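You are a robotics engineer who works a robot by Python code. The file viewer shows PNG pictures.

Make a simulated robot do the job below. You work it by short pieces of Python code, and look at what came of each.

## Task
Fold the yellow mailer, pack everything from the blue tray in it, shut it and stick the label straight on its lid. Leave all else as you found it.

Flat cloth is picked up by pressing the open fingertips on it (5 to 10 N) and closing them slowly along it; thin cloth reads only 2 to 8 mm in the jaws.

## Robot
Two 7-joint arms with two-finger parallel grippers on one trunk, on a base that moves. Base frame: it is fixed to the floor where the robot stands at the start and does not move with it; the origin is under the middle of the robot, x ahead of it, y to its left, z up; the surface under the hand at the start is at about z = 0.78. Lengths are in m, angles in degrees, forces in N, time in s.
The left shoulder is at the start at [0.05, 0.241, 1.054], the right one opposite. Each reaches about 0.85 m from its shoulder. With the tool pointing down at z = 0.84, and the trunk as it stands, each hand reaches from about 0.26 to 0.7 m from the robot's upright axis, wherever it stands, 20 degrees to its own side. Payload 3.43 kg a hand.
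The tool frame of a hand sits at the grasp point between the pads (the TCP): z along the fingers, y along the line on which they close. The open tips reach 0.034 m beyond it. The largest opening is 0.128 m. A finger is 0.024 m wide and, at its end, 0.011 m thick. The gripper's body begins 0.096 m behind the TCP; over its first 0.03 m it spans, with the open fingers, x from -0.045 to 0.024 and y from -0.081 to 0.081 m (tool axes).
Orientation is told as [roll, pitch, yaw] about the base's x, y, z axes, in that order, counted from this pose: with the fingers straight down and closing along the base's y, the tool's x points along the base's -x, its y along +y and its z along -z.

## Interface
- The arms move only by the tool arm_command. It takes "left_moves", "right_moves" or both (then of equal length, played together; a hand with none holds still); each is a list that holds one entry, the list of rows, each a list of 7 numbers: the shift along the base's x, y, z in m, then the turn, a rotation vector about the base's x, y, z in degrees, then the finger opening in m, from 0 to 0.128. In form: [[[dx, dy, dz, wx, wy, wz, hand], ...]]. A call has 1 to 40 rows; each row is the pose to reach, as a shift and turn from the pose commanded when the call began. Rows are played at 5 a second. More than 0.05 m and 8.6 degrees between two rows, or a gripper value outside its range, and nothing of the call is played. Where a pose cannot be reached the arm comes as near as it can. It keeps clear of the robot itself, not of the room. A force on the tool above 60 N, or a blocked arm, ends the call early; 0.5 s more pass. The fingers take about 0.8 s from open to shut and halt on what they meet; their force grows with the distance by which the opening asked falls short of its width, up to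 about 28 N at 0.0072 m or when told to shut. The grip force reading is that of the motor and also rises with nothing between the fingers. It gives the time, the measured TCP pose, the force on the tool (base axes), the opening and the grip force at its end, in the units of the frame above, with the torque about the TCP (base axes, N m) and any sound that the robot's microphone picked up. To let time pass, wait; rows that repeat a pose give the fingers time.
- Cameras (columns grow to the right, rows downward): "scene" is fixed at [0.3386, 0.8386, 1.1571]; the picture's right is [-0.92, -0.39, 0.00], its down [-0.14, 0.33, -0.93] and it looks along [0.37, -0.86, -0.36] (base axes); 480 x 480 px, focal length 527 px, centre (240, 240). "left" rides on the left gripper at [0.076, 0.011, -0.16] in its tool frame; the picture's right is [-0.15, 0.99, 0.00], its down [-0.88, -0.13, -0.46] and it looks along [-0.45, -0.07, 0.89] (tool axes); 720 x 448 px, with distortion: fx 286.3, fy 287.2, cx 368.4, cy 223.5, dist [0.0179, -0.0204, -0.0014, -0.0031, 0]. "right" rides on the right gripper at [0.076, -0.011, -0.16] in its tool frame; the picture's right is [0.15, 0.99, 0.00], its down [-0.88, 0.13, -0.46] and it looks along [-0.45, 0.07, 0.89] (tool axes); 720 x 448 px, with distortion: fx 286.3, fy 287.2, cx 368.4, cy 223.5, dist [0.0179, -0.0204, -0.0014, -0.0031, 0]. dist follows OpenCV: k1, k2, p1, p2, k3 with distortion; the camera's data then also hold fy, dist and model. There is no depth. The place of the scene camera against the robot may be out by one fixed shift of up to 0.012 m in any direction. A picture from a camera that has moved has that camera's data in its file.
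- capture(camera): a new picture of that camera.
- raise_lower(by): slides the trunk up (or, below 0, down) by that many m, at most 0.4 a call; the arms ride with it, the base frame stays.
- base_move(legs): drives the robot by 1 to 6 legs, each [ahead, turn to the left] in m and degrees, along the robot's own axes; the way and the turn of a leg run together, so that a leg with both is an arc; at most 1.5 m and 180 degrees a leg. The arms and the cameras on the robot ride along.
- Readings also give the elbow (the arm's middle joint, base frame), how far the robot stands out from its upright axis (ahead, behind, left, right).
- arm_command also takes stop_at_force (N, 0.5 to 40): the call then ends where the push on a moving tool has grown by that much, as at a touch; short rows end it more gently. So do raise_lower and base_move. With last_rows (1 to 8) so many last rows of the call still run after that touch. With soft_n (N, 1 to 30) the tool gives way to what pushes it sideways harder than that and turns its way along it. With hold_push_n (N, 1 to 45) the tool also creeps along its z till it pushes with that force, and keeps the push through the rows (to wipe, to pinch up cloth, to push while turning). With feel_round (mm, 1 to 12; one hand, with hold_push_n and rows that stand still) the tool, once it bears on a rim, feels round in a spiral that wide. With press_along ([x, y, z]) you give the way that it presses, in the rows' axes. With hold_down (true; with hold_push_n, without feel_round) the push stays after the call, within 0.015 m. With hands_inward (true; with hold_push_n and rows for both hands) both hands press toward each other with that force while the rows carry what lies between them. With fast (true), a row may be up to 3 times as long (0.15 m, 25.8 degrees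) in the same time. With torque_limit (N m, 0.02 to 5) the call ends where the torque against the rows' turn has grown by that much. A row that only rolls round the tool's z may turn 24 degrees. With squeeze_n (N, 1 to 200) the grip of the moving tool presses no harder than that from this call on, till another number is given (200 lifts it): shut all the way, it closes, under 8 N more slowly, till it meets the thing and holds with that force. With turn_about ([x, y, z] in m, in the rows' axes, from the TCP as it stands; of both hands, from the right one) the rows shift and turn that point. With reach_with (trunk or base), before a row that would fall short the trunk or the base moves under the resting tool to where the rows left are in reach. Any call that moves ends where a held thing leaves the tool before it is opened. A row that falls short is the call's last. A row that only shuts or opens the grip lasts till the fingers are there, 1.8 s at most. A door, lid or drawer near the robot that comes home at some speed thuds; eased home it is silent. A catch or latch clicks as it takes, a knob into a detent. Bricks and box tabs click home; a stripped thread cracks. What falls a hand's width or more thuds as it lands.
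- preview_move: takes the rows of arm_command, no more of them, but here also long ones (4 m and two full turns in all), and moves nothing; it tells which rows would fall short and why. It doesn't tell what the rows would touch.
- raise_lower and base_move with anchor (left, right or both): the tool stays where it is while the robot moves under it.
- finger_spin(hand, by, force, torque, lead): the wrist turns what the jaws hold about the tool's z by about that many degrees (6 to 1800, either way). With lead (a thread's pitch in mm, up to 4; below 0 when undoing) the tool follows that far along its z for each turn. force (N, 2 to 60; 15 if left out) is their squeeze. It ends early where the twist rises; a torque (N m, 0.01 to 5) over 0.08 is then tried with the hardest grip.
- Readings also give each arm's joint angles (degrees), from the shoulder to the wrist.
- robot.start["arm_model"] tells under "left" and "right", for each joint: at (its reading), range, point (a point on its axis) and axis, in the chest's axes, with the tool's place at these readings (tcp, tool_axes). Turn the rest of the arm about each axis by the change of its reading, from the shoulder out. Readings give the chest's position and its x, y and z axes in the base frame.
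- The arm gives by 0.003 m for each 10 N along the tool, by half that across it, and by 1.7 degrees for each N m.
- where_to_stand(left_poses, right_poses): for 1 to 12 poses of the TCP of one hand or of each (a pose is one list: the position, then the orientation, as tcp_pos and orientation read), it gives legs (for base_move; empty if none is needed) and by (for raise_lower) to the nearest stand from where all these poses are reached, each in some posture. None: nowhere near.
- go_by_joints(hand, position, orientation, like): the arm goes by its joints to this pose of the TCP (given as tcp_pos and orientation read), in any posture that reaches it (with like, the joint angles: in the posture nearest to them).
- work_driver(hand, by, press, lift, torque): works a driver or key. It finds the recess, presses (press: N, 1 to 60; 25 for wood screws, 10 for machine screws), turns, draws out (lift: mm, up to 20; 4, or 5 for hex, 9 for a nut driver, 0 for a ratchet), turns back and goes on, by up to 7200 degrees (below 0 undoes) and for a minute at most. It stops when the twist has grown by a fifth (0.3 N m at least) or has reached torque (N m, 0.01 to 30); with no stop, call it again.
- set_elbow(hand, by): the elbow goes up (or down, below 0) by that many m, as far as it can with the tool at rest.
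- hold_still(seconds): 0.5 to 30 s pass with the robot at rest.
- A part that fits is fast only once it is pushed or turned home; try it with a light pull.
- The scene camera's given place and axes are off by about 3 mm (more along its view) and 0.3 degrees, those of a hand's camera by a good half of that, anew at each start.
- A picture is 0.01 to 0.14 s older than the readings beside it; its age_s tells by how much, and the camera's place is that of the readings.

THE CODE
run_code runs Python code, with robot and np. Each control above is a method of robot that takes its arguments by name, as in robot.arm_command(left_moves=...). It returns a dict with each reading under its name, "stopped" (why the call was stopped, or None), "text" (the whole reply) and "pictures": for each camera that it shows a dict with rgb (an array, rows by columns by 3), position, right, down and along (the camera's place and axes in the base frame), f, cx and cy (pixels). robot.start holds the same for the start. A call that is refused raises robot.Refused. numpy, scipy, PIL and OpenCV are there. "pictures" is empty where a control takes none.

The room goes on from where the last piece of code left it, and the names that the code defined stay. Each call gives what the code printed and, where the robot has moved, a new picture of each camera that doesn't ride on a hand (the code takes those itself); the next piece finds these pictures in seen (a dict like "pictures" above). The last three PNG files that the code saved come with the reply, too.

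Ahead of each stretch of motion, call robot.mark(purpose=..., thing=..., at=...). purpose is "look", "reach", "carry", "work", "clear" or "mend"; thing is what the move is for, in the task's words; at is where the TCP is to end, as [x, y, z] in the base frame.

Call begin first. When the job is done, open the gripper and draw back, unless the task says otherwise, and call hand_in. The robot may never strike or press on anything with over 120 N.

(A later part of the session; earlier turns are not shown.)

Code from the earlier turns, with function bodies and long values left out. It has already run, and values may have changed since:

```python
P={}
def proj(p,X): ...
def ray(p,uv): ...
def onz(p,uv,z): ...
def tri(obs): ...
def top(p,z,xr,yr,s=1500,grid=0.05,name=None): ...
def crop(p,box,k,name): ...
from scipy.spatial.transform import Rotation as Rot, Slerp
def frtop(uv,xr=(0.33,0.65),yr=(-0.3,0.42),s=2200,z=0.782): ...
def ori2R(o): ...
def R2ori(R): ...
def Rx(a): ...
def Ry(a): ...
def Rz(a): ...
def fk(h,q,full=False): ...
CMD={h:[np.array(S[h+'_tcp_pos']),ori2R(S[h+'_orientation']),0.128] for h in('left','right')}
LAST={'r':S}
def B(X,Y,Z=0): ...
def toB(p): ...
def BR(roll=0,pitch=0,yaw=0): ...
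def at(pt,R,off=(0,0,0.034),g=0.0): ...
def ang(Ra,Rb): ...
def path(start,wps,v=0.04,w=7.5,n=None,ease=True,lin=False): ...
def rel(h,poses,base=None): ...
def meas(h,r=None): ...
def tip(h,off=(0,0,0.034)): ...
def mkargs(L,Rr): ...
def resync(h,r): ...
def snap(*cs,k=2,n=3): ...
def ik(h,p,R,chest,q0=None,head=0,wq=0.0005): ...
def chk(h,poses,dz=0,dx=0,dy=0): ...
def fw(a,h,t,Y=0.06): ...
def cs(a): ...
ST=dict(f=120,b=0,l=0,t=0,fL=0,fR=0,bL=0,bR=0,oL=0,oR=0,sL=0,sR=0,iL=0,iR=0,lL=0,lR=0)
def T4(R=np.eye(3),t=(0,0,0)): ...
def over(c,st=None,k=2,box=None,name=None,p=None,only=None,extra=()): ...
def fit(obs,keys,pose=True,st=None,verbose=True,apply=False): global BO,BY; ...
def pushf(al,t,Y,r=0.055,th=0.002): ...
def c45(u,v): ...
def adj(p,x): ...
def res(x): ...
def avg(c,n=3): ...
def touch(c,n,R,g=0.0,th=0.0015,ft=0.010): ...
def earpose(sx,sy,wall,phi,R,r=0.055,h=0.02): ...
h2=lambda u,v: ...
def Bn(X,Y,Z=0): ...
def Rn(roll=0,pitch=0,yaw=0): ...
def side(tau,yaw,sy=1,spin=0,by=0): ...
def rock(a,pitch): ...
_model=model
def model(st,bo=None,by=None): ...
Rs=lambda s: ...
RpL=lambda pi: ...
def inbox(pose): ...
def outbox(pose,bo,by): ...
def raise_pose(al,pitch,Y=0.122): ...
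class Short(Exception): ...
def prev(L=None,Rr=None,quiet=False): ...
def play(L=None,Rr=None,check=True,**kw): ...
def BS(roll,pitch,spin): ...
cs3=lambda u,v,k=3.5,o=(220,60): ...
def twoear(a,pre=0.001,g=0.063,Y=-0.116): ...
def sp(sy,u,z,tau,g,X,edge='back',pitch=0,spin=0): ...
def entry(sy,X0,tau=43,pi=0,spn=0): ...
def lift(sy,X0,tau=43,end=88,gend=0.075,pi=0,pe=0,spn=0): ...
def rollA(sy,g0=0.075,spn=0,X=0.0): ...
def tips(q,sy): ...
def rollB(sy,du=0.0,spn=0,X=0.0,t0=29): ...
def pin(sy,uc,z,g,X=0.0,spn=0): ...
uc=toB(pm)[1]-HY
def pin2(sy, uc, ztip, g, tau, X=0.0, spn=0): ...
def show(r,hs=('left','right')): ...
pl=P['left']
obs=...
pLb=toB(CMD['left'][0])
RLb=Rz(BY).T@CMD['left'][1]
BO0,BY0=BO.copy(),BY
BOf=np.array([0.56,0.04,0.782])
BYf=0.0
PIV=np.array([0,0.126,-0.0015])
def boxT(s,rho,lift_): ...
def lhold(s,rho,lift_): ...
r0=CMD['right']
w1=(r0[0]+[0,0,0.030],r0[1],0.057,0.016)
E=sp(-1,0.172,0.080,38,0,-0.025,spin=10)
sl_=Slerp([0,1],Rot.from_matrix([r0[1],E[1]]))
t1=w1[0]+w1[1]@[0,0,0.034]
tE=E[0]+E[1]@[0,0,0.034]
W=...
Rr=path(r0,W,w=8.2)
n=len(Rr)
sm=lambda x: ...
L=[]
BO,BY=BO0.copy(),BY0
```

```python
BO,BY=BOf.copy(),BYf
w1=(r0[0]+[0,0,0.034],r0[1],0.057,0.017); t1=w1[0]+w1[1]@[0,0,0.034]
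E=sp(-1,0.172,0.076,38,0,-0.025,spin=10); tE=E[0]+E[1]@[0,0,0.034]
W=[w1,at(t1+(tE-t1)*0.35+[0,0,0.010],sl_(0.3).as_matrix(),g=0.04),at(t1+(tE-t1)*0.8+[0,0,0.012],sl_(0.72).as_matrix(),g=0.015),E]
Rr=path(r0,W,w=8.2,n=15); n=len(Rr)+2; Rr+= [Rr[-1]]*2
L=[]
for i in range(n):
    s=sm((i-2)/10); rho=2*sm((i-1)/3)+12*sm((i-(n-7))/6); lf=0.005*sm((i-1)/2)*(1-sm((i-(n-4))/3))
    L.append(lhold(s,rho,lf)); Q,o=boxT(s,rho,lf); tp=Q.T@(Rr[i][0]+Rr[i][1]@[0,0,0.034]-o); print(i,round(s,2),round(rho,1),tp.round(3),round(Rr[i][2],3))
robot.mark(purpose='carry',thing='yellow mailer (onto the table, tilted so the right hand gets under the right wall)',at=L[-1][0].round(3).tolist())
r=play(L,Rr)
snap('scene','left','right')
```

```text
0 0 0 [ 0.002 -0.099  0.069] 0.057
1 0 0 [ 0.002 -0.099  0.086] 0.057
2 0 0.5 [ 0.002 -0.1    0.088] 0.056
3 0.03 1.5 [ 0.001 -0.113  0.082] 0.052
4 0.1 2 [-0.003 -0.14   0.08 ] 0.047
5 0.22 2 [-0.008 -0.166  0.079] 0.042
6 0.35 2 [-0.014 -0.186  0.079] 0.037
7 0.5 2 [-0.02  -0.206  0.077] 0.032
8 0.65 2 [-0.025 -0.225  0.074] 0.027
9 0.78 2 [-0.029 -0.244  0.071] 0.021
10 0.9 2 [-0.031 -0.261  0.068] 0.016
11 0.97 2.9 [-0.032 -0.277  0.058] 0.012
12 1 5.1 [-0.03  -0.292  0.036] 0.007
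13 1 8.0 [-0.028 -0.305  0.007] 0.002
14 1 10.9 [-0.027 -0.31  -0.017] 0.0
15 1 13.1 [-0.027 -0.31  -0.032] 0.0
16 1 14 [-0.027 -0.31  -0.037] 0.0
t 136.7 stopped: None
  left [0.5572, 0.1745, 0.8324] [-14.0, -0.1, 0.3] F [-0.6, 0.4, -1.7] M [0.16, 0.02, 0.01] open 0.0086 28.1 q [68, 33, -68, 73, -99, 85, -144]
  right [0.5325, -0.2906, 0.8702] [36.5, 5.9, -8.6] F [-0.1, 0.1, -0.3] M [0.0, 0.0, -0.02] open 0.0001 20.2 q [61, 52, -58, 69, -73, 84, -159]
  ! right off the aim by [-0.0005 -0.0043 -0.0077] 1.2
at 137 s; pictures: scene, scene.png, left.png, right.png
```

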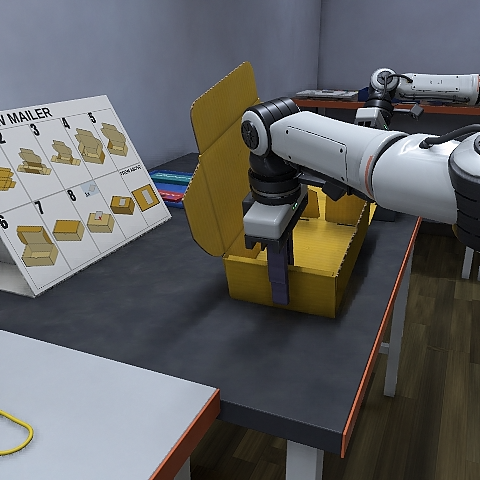

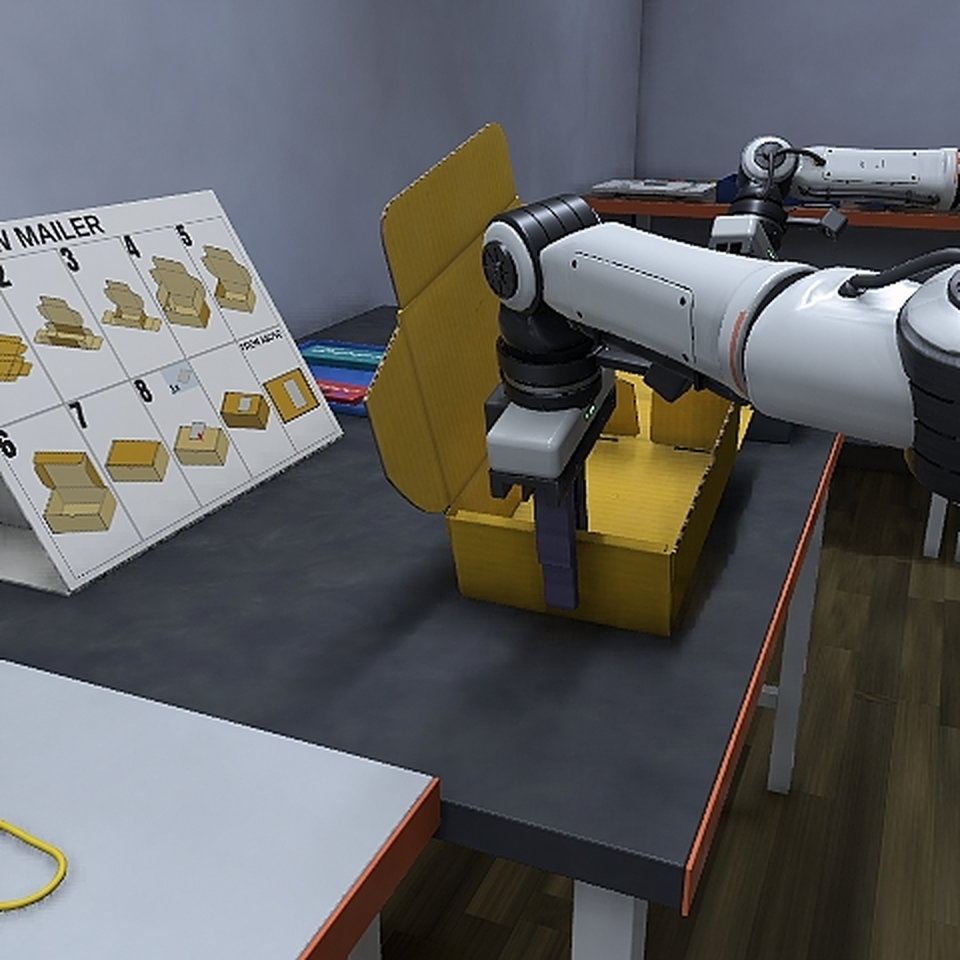

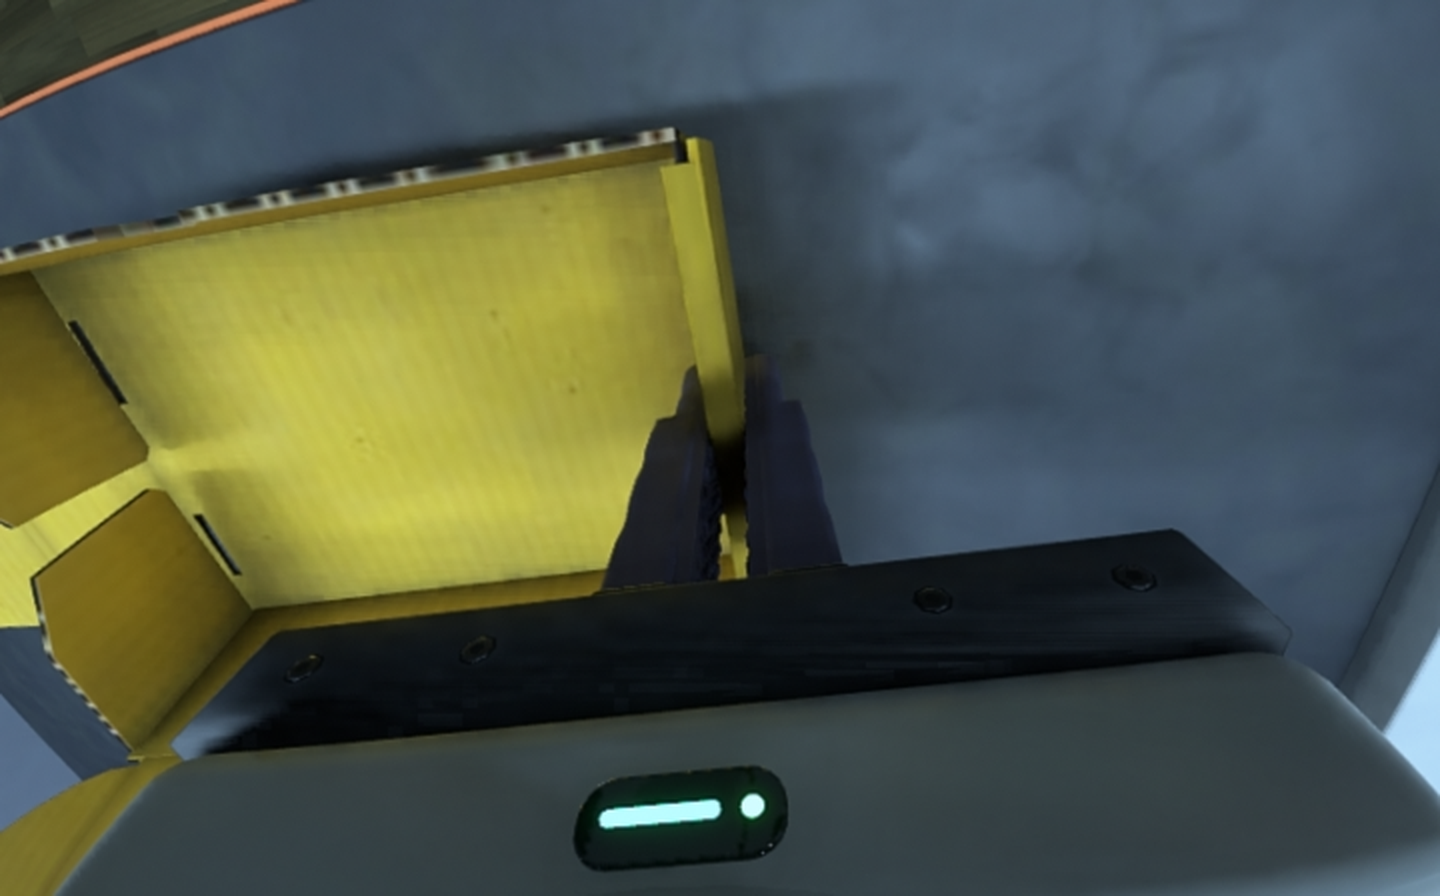

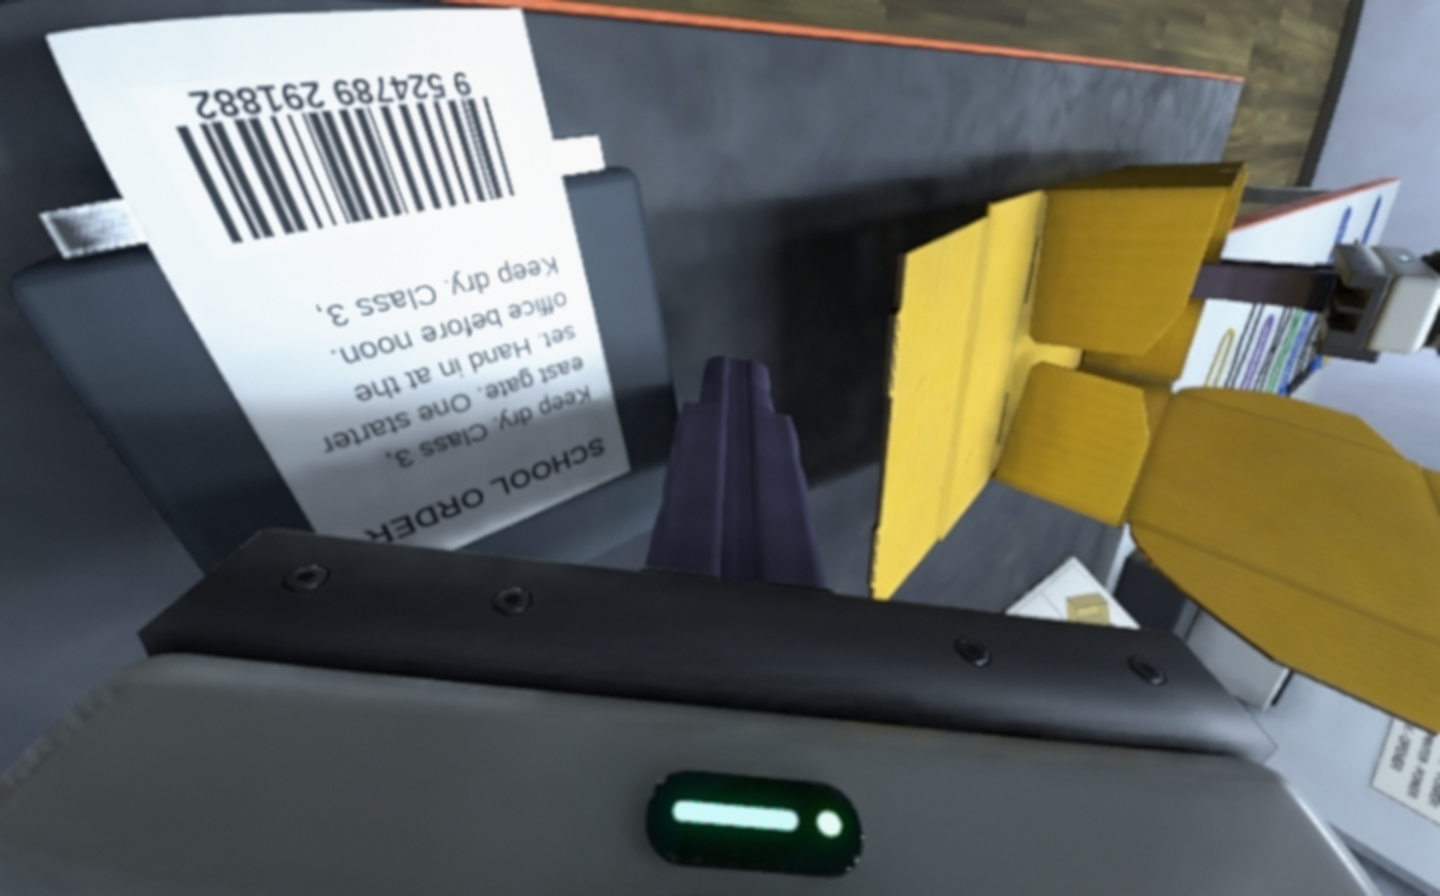

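```python
Plabel=P['right']; resync('right',r)
def model(st,bo=None,by=None):
    m=_model(st,bo,by); rho=st.get('rho',0); dz=st.get('dz',0)
    if rho or dz:
        bo_=BO if bo is None else bo; by_=BY if by is None else by
        piv=bo_+Rz(by_)@PIV; Q=Rz(by_)@Rx(-rho)@Rz(by_).T; m={k:(v-piv)@Q.T+piv+[0,0,dz/1000] for k,v in m.items()}
    return m
ST.update(rho=13.0,f=86,b=86,fR=91,bR=91,dz=0)
pr,pl,ps=P['right'],P['left'],P['scene']
obs=[(pr,'iR',3,(903,255)),(pr,'iR',2,(876,598)),(pr,'oR',0,(1046,191)),(pr,'oR',1,(996,476)),(pr,'f',3,(1244,165)),(pr,'b',3,(1124,525)),(pr,'fR',1,(1032,341)),(pr,'fR',3,(1182,315)),(pr,'bR',1,(1033,365)),(pr,'bR',3,(1148,430)),
     (pl,'f',2,(677,135)),(pl,'b',3,(131,758)),(pl,'b',0,(250,610)),(pl,'fR',1,(148,456)),(pl,'bR',1,(152,490)),(pl,'bR',2,(33,578)),(pl,'oL',3,(698,140))]
a,bo,by=fit(obs,['f','b','fR','bR','rho','dz','oR'],apply=True)
over('right'); over('left'); over('scene')
print(tips(CMD['right'],-1)); print([toB(x).round(4) for x in model(ST)['iR']])
```

```text
{'f': np.float64(88.0), 'b': np.float64(85.0), 'fR': np.float64(92.0), 'bR': np.float64(92.9), 'rho': np.float64(15.3), 'dz': np.float64(-5.8), 'oR': np.float64(-1.8)} [0.5604 0.0369 0.782 ] 0.23 res [-0. -8. -6. 16. -1. -2. -6. -0. -6. 19.  4. -3. -2. -1. 10. -7.  1. -7.
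  9.  5.  3. -3.  2.  0.  9. -2. -1.  0.  3. -8. -5.  0. -3.  3.]
[0.1825 0.061  0.1825 0.061  0.    ]
[array([-0.0785, -0.1974,  0.0798]), array([ 0.0785, -0.1974,  0.0798]), array([ 0.076 , -0.268 ,  0.0966]), array([-0.076 , -0.268 ,  0.0966])]
at 137 s; pictures: right.png, left.png, scene.png
```

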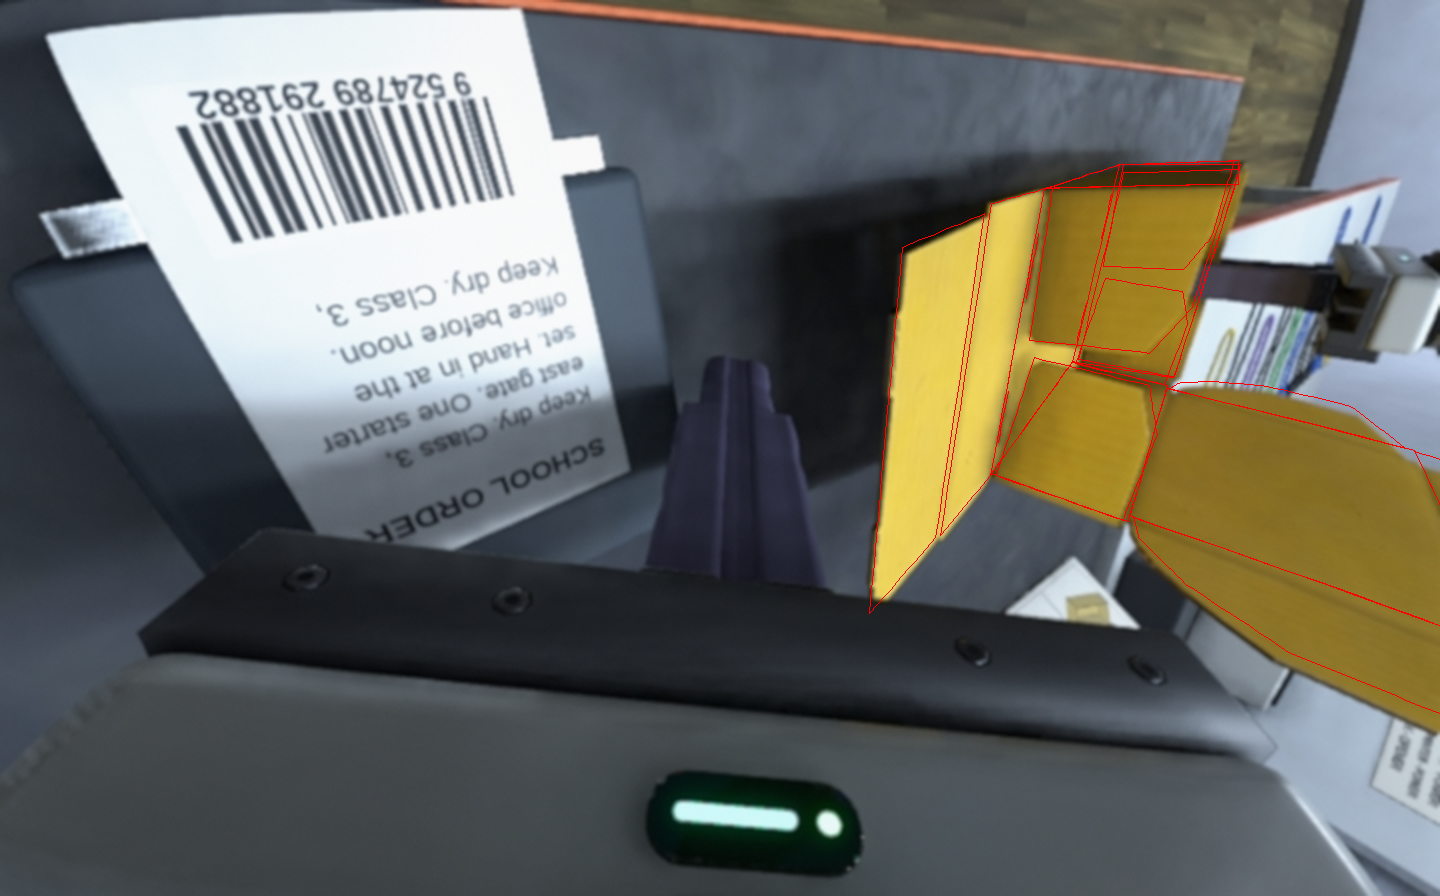

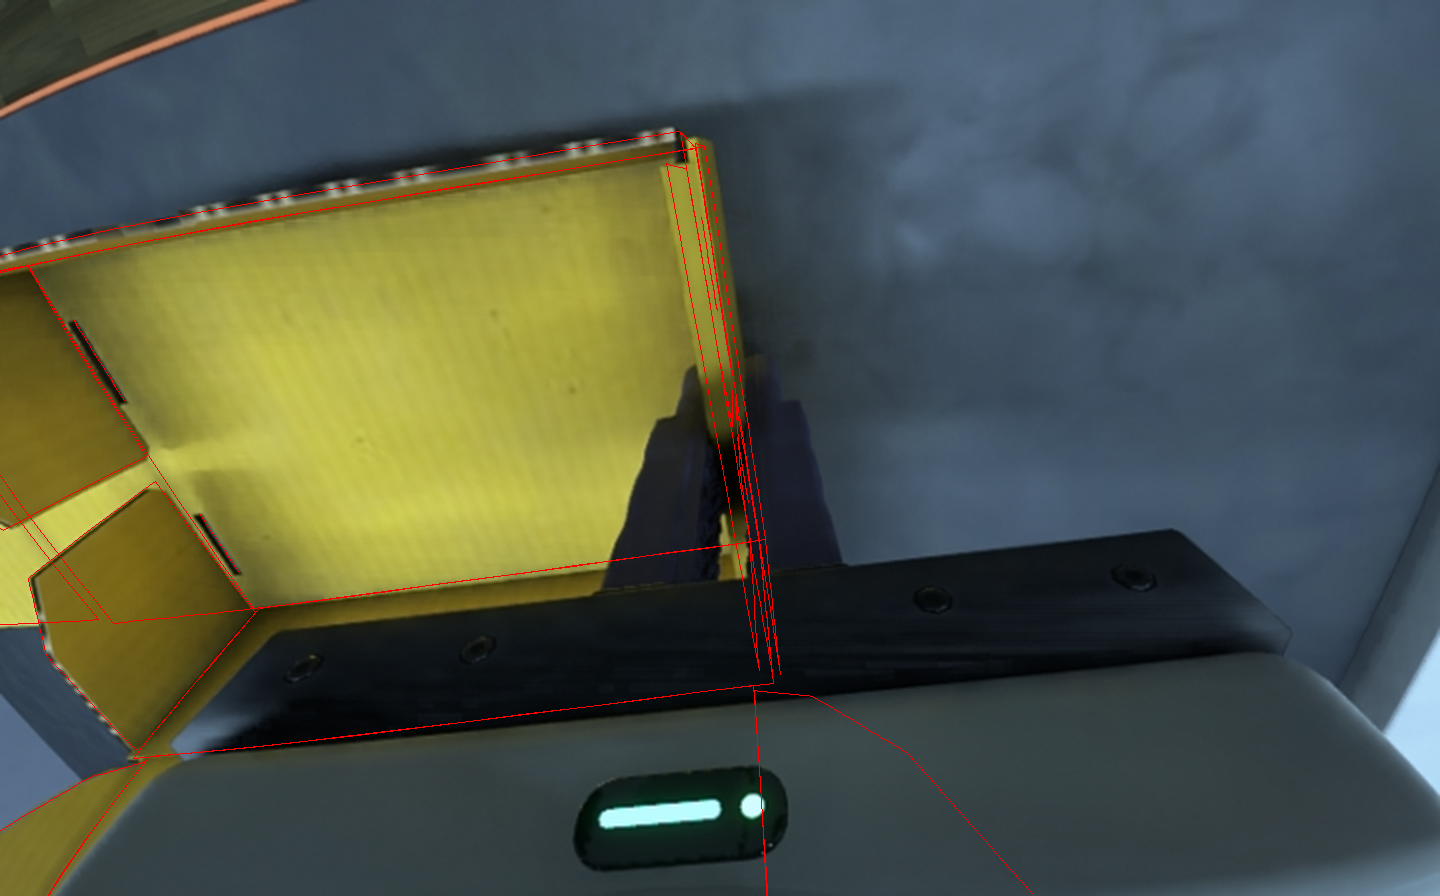

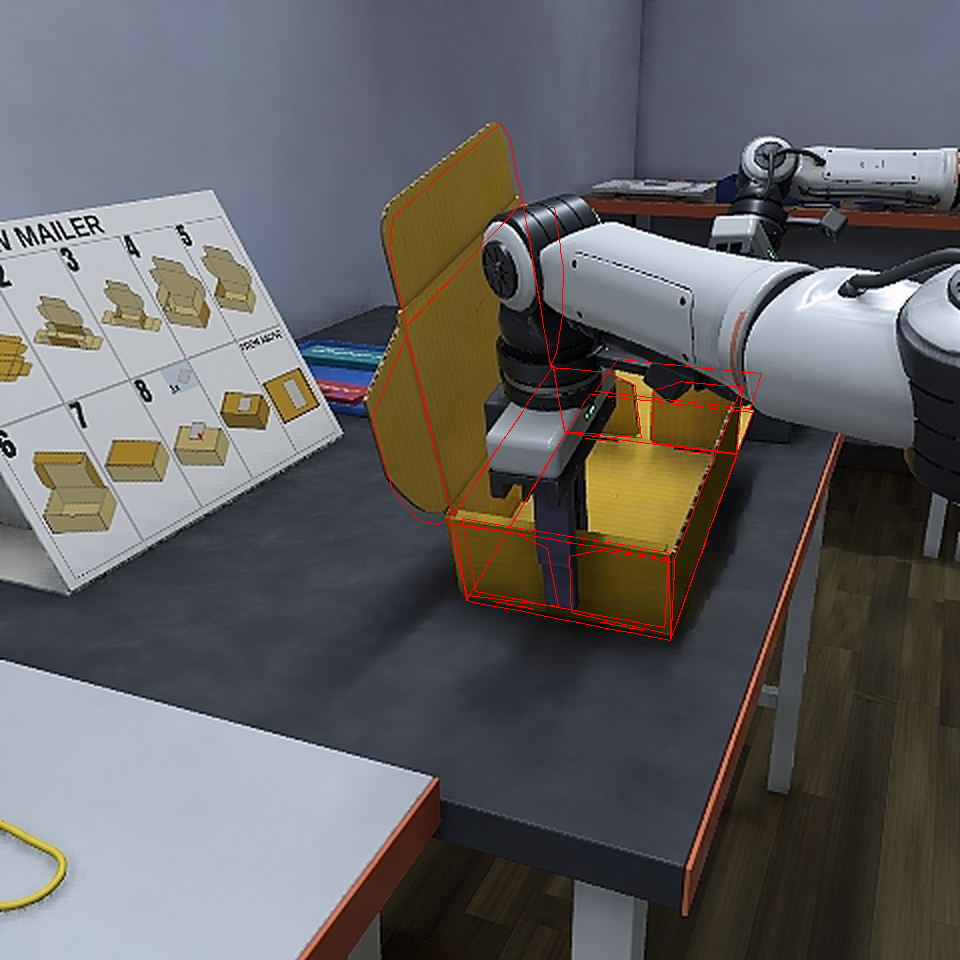

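```python
BO=np.array([0.560,0.039,0.782]); BY=0.2
tau=40; d=np.array([np.sin(np.radians(tau)),np.cos(np.radians(tau))])
Rr=[sp(-1,0.163,0.069,38,0,-0.025,spin=10),sp(-1,0.146,0.071,39,0,-0.025,spin=10),sp(-1,0.132,0.073,40,0,-0.025,spin=10)]
L=[lhold(1,14,0)]*3
for rho,th in((13,16),(10.5,21),(7.5,26),(4.5,31),(1.8,35),(0,39)):
    hinge=np.array([-0.249*(1-cs(rho)[0]),0.249*cs(rho)[1]]); c=hinge+0.159*cs(th)-0.002*np.array([-cs(th)[1],cs(th)[0]])-0.025*d
    Rr.append(sp(-1,c[0],c[1],tau,0,-0.025+0.008*(th-14)/25,spin=10)); L.append(lhold(1,rho,0))
W=lift(-1,-0.025,tau+2,spn=10)[4:]
Q=path(Rr[-1],W,ease=False); Rr+=Q
L+=[lhold(1,-1.0,-0.003)]+[lhold(1,-1.5,-0.007)]*(len(Q)-1)
for q in Rr: print(tips(q,-1))
robot.mark(purpose='work',thing='yellow mailer (fold right side wall up)',at=Rr[-1][0].round(3).tolist())
r=play(L,Rr)
snap('scene','left','right')
ST.update(rho=0,dz=0,oR=88); over('right'); over('left')
```

```text
[0.1719 0.0621 0.1719 0.0621 0.    ]
[0.1548 0.0639 0.1548 0.0639 0.    ]
[0.1406 0.0658 0.1406 0.0658 0.    ]
[0.1396 0.0715 0.1396 0.0715 0.    ]
[0.1375 0.0741 0.1375 0.0741 0.    ]
[0.1342 0.074  0.1342 0.074  0.    ]
[0.1291 0.0733 0.1291 0.0733 0.    ]
[0.1238 0.071  0.1238 0.071  0.    ]
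[0.1174 0.0721 0.1174 0.0721 0.    ]
[0.1079 0.0851 0.1079 0.0851 0.    ]
[0.094  0.0981 0.1004 0.0926 0.0086]
[0.0757 0.1105 0.0948 0.0949 0.0248]
[0.0556 0.1199 0.0887 0.0945 0.0418]
[0.0346 0.126  0.0821 0.0918 0.0586]
[0.0136 0.1286 0.0757 0.0866 0.075 ]
t 140.7 stopped: None
  left [0.5586, 0.16, 0.8324] [0.4, -0.3, 0.8] F [-0.8, 4.1, 12.2] M [-0.37, 0.25, 0.26] open 0.0087 28.3 q [73, 24, -75, 70, -108, 92, -136]
  right [0.5607, -0.1497, 0.9182] [34.1, -0.1, 0.2] F [0.1, -0.9, 1.5] M [0.05, 0.04, 0.04] open 0.0748 0.1 q [70, 37, -61, 73, -81, 83, -150]
  ! left off the aim by [-0.0008  0.0001  0.0075] 1.3
at 141 s; pictures: scene, scene.png, right.png, left.png
```

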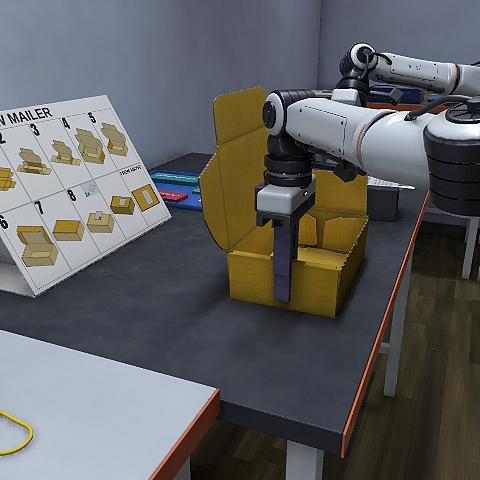

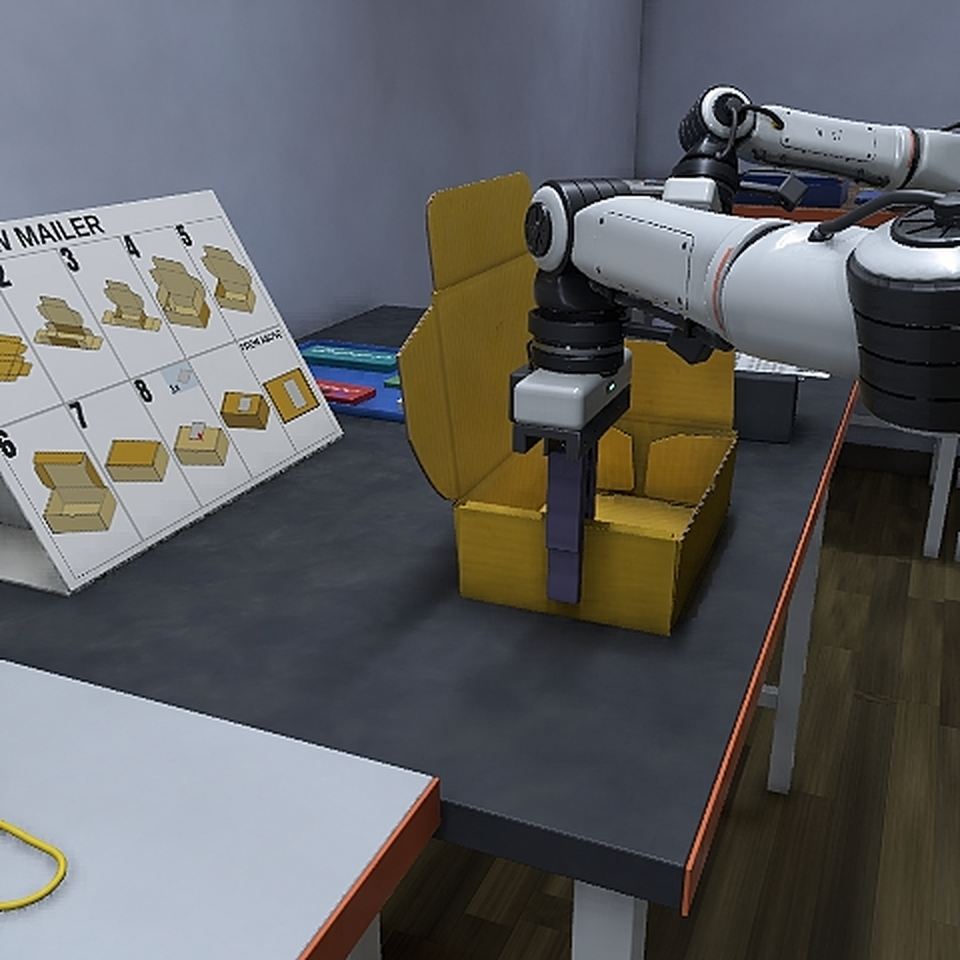

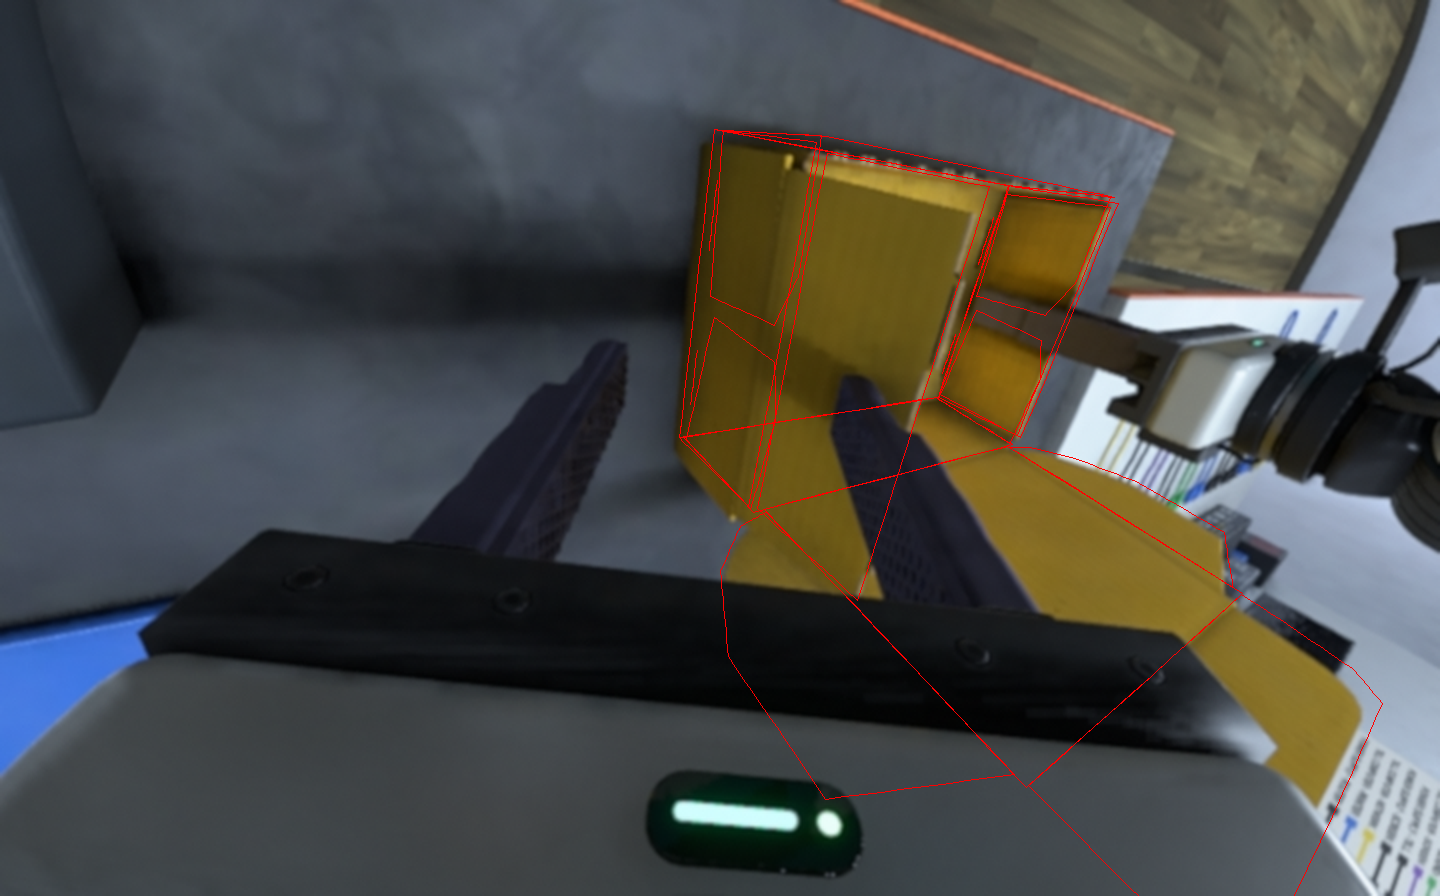

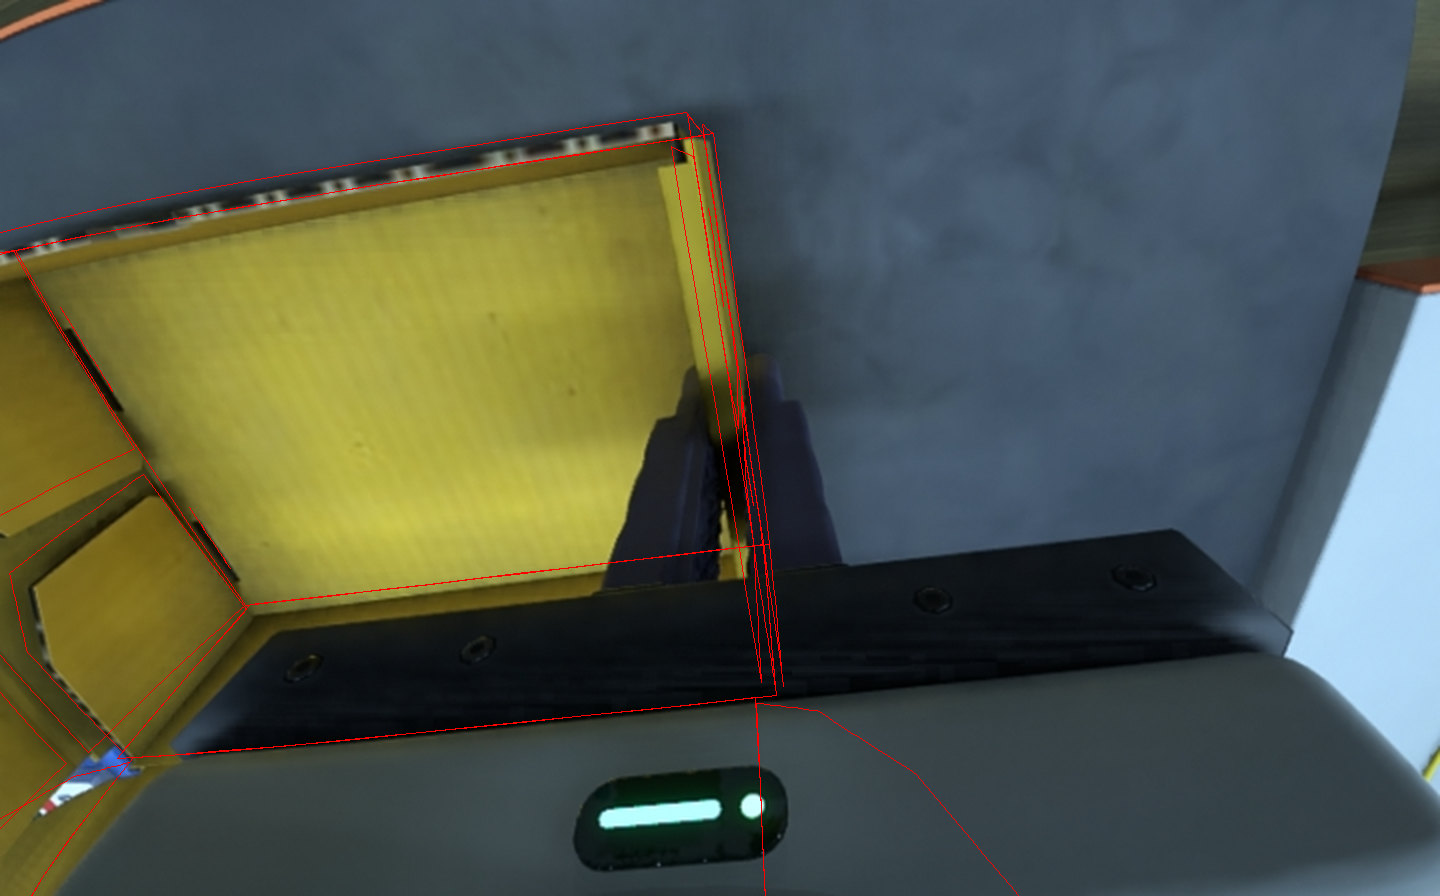

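```python
pr,pl,ps=P['right'],P['left'],P['scene']
obs=[(pr,'oR',0,(703,144)),(pr,'oR',1,(680,450)),(pr,'oR',3,(790,157)),(pr,'oR',2,(733,518)),(pr,'iR',3,(974,214)),(pr,'f',3,(808,161)),(pr,'b',2,(1010,446)),(pr,'iL',2,(936,398)),
     (pl,'f',2,(677,131)),(pl,'b',3,(136,767)),(pl,'b',0,(256,616)),(pl,'fR',1,(143,465)),(pl,'bR',1,(150,496)),(pl,'bR',2,(33,588)),(pl,'oL',3,(698,140)),(ps,'oL',0,(670,634)),(ps,'oL',1,(461,597))]
a,bo,by=fit(obs,['f','b','fR','bR','rho','oR','oL'])
a,bo,by=fit(obs,['f','b','fR','bR','oR','oL'],apply=True)
over('right',k=4,box=(320,50,580,290),name='a.png'); crop(pr,(450,80,570,240),6,'b.png')
```

```text
{'f': np.float64(88.5), 'b': np.float64(84.2), 'fR': np.float64(90.9), 'bR': np.float64(94.6), 'rho': np.float64(-0.3), 'oR': np.float64(87.4), 'oL': np.float64(88.3)} [0.5649 0.0373 0.782 ] 1.3 res [ 2.  1. -3. -3. 12.  5. 10. -1. -9. -1.  4. -3.  0.  3.  3. -1. -6.  3.
 -3.  2.  4. -2. -0. -2.  6. -6. -6.  4. -0. -0. -2. -1.  2. -2.]
{'f': np.float64(88.7), 'b': np.float64(84.5), 'fR': np.float64(91.9), 'bR': np.float64(95.4), 'oR': np.float64(86.6), 'oL': np.float64(88.4)} [0.5648 0.0371 0.782 ] 1.32 res [ 3.  1. -2. -2. 12.  5. 10.  1. -9. -1.  7. -2.  1.  2.  3. -1. -5.  3.
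 -6.  4.  2.  0. -0. -1.  6. -6. -6.  5. -0. -1. -2. -2.  3. -2.]
at 141 s; pictures: a.png, b.png
```

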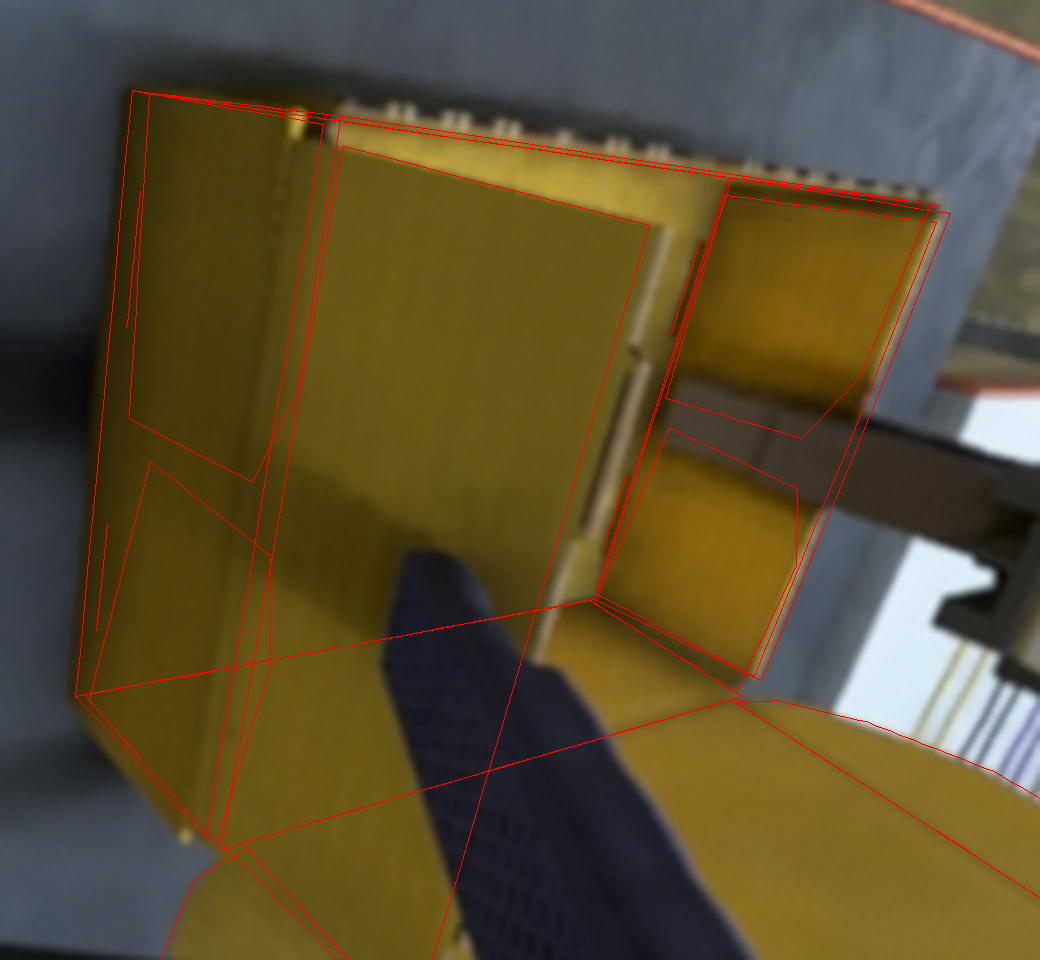

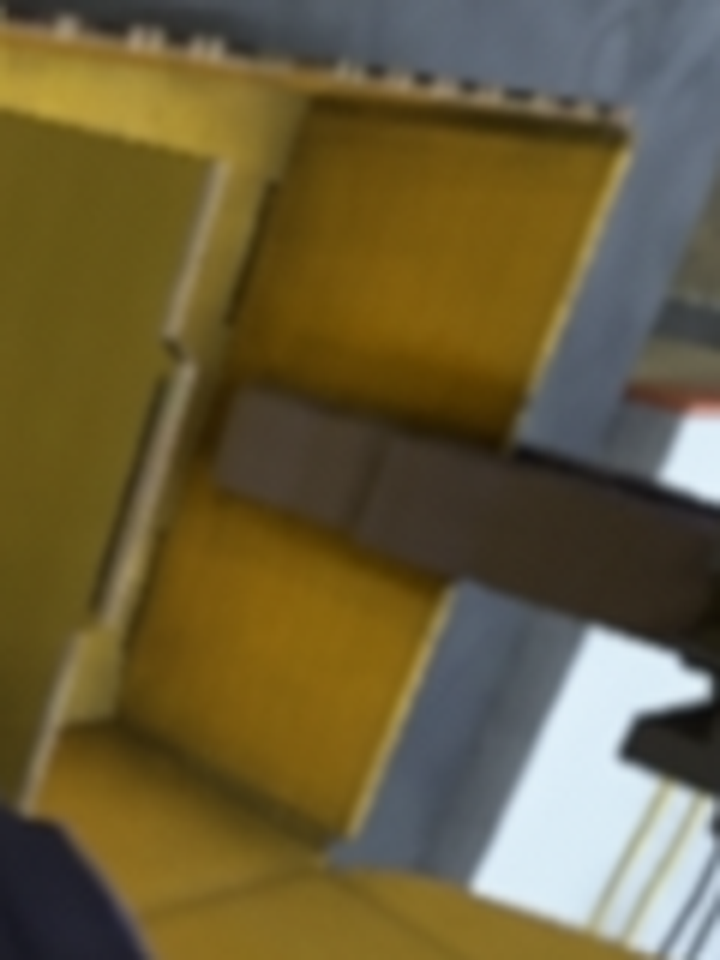

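```python
du=0.001
def rollB2(sy,du=0.0,X=0.0,t0=29):
    W=[]
    for ps,tf,r_,ut in((110,0.83,0.045,0.005),(130,0.55,0.051,0.005),(145,0.28,0.060,0.004),(154,0.08,0.070,0.004)):
        tau=t0*tf; c=np.array([-0.007,0.0775])+r_*np.array([-cs(ps)[1],cs(ps)[0]])+0.0015*cs(ps); g=(ut-c[0])/cs(tau)[0]
        W.append(sp(sy,c[0]+du,c[1],tau,g,X,edge='pad')+(0.011,))
    return W
W=[(w[0]+Rz(BY)@[0,-du,0],)+w[1:] for w in rollA(-1)]+rollB2(-1,du)
Rr=path(CMD['right'],W)
Rr+=[pin(-1,-0.0175+du,0.009,0.031),pin(-1,-0.0135+du,0.008,0.021),pin(-1,-0.009+du,0.008,0.011),pin(-1,-0.005+du,0.008,0.0),pin(-1,-0.0035+du,0.008,0.0),pin(-1,-0.0035+du,0.008,0.0)]
for q in Rr: print(tips(q,-1))
robot.mark(purpose='work',thing='yellow mailer (roll right inner wall over and into its slots)',at=Rr[-1][0].round(3).tolist())
r=play(None,Rr); show(r,['left'])
snap('scene','left','right')
```

```text
[0.0107 0.1287 0.0728 0.0867 0.075 ]
[0.0015 0.1281 0.0641 0.0868 0.075 ]
[-0.011   0.1263  0.0522  0.0859  0.075 ]
[-0.0222  0.1217  0.0416  0.0822  0.075 ]
[-0.0322  0.1148  0.0321  0.0762  0.075 ]
[-0.0406  0.1057  0.0242  0.068   0.075 ]
[-0.0465  0.0954  0.016   0.0593  0.0722]
[-0.0501  0.0832  0.0093  0.0497  0.0682]
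[-0.0497  0.0682  0.0063  0.0411  0.0622]
[-0.0471  0.0517  0.0061  0.0337  0.0561]
[-0.0437  0.0361  0.0054  0.0262  0.0501]
[-0.0399  0.0219  0.0049  0.0179  0.045 ]
[-0.038   0.0152  0.005   0.0135  0.0431]
[-0.032  0.009 -0.001  0.009  0.031]
[-0.023  0.008 -0.002  0.008  0.021]
[-0.0135  0.008  -0.0025  0.008   0.011 ]
[-0.004  0.008 -0.004  0.008  0.   ]
[-0.0025  0.008  -0.0025  0.008   0.    ]
[-0.0025  0.008  -0.0025  0.008   0.    ]
t 144.7 stopped: None
  right [0.5682, -0.0839, 0.8283] [-0.1, -0.2, 1.1] F [2.0, -0.5, 9.7] M [0.08, 0.2, -0.02] open 0.0085 27.5 q [77, 13, -82, 60, -104, 88, -134]
  ! right off the aim by [0.0006 0.001  0.0043] 0.3
t 144.7 stopped: None
  left [0.5586, 0.1596, 0.8324] [0.4, -0.4, 0.5] F [-0.1, 2.7, 11.2] M [-0.34, -0.02, 0.2] open 0.0087 27.6 q [73, 24, -75, 70, -108, 92, -136]
at 145 s; pictures: scene, scene.png, left.png, right.png
```

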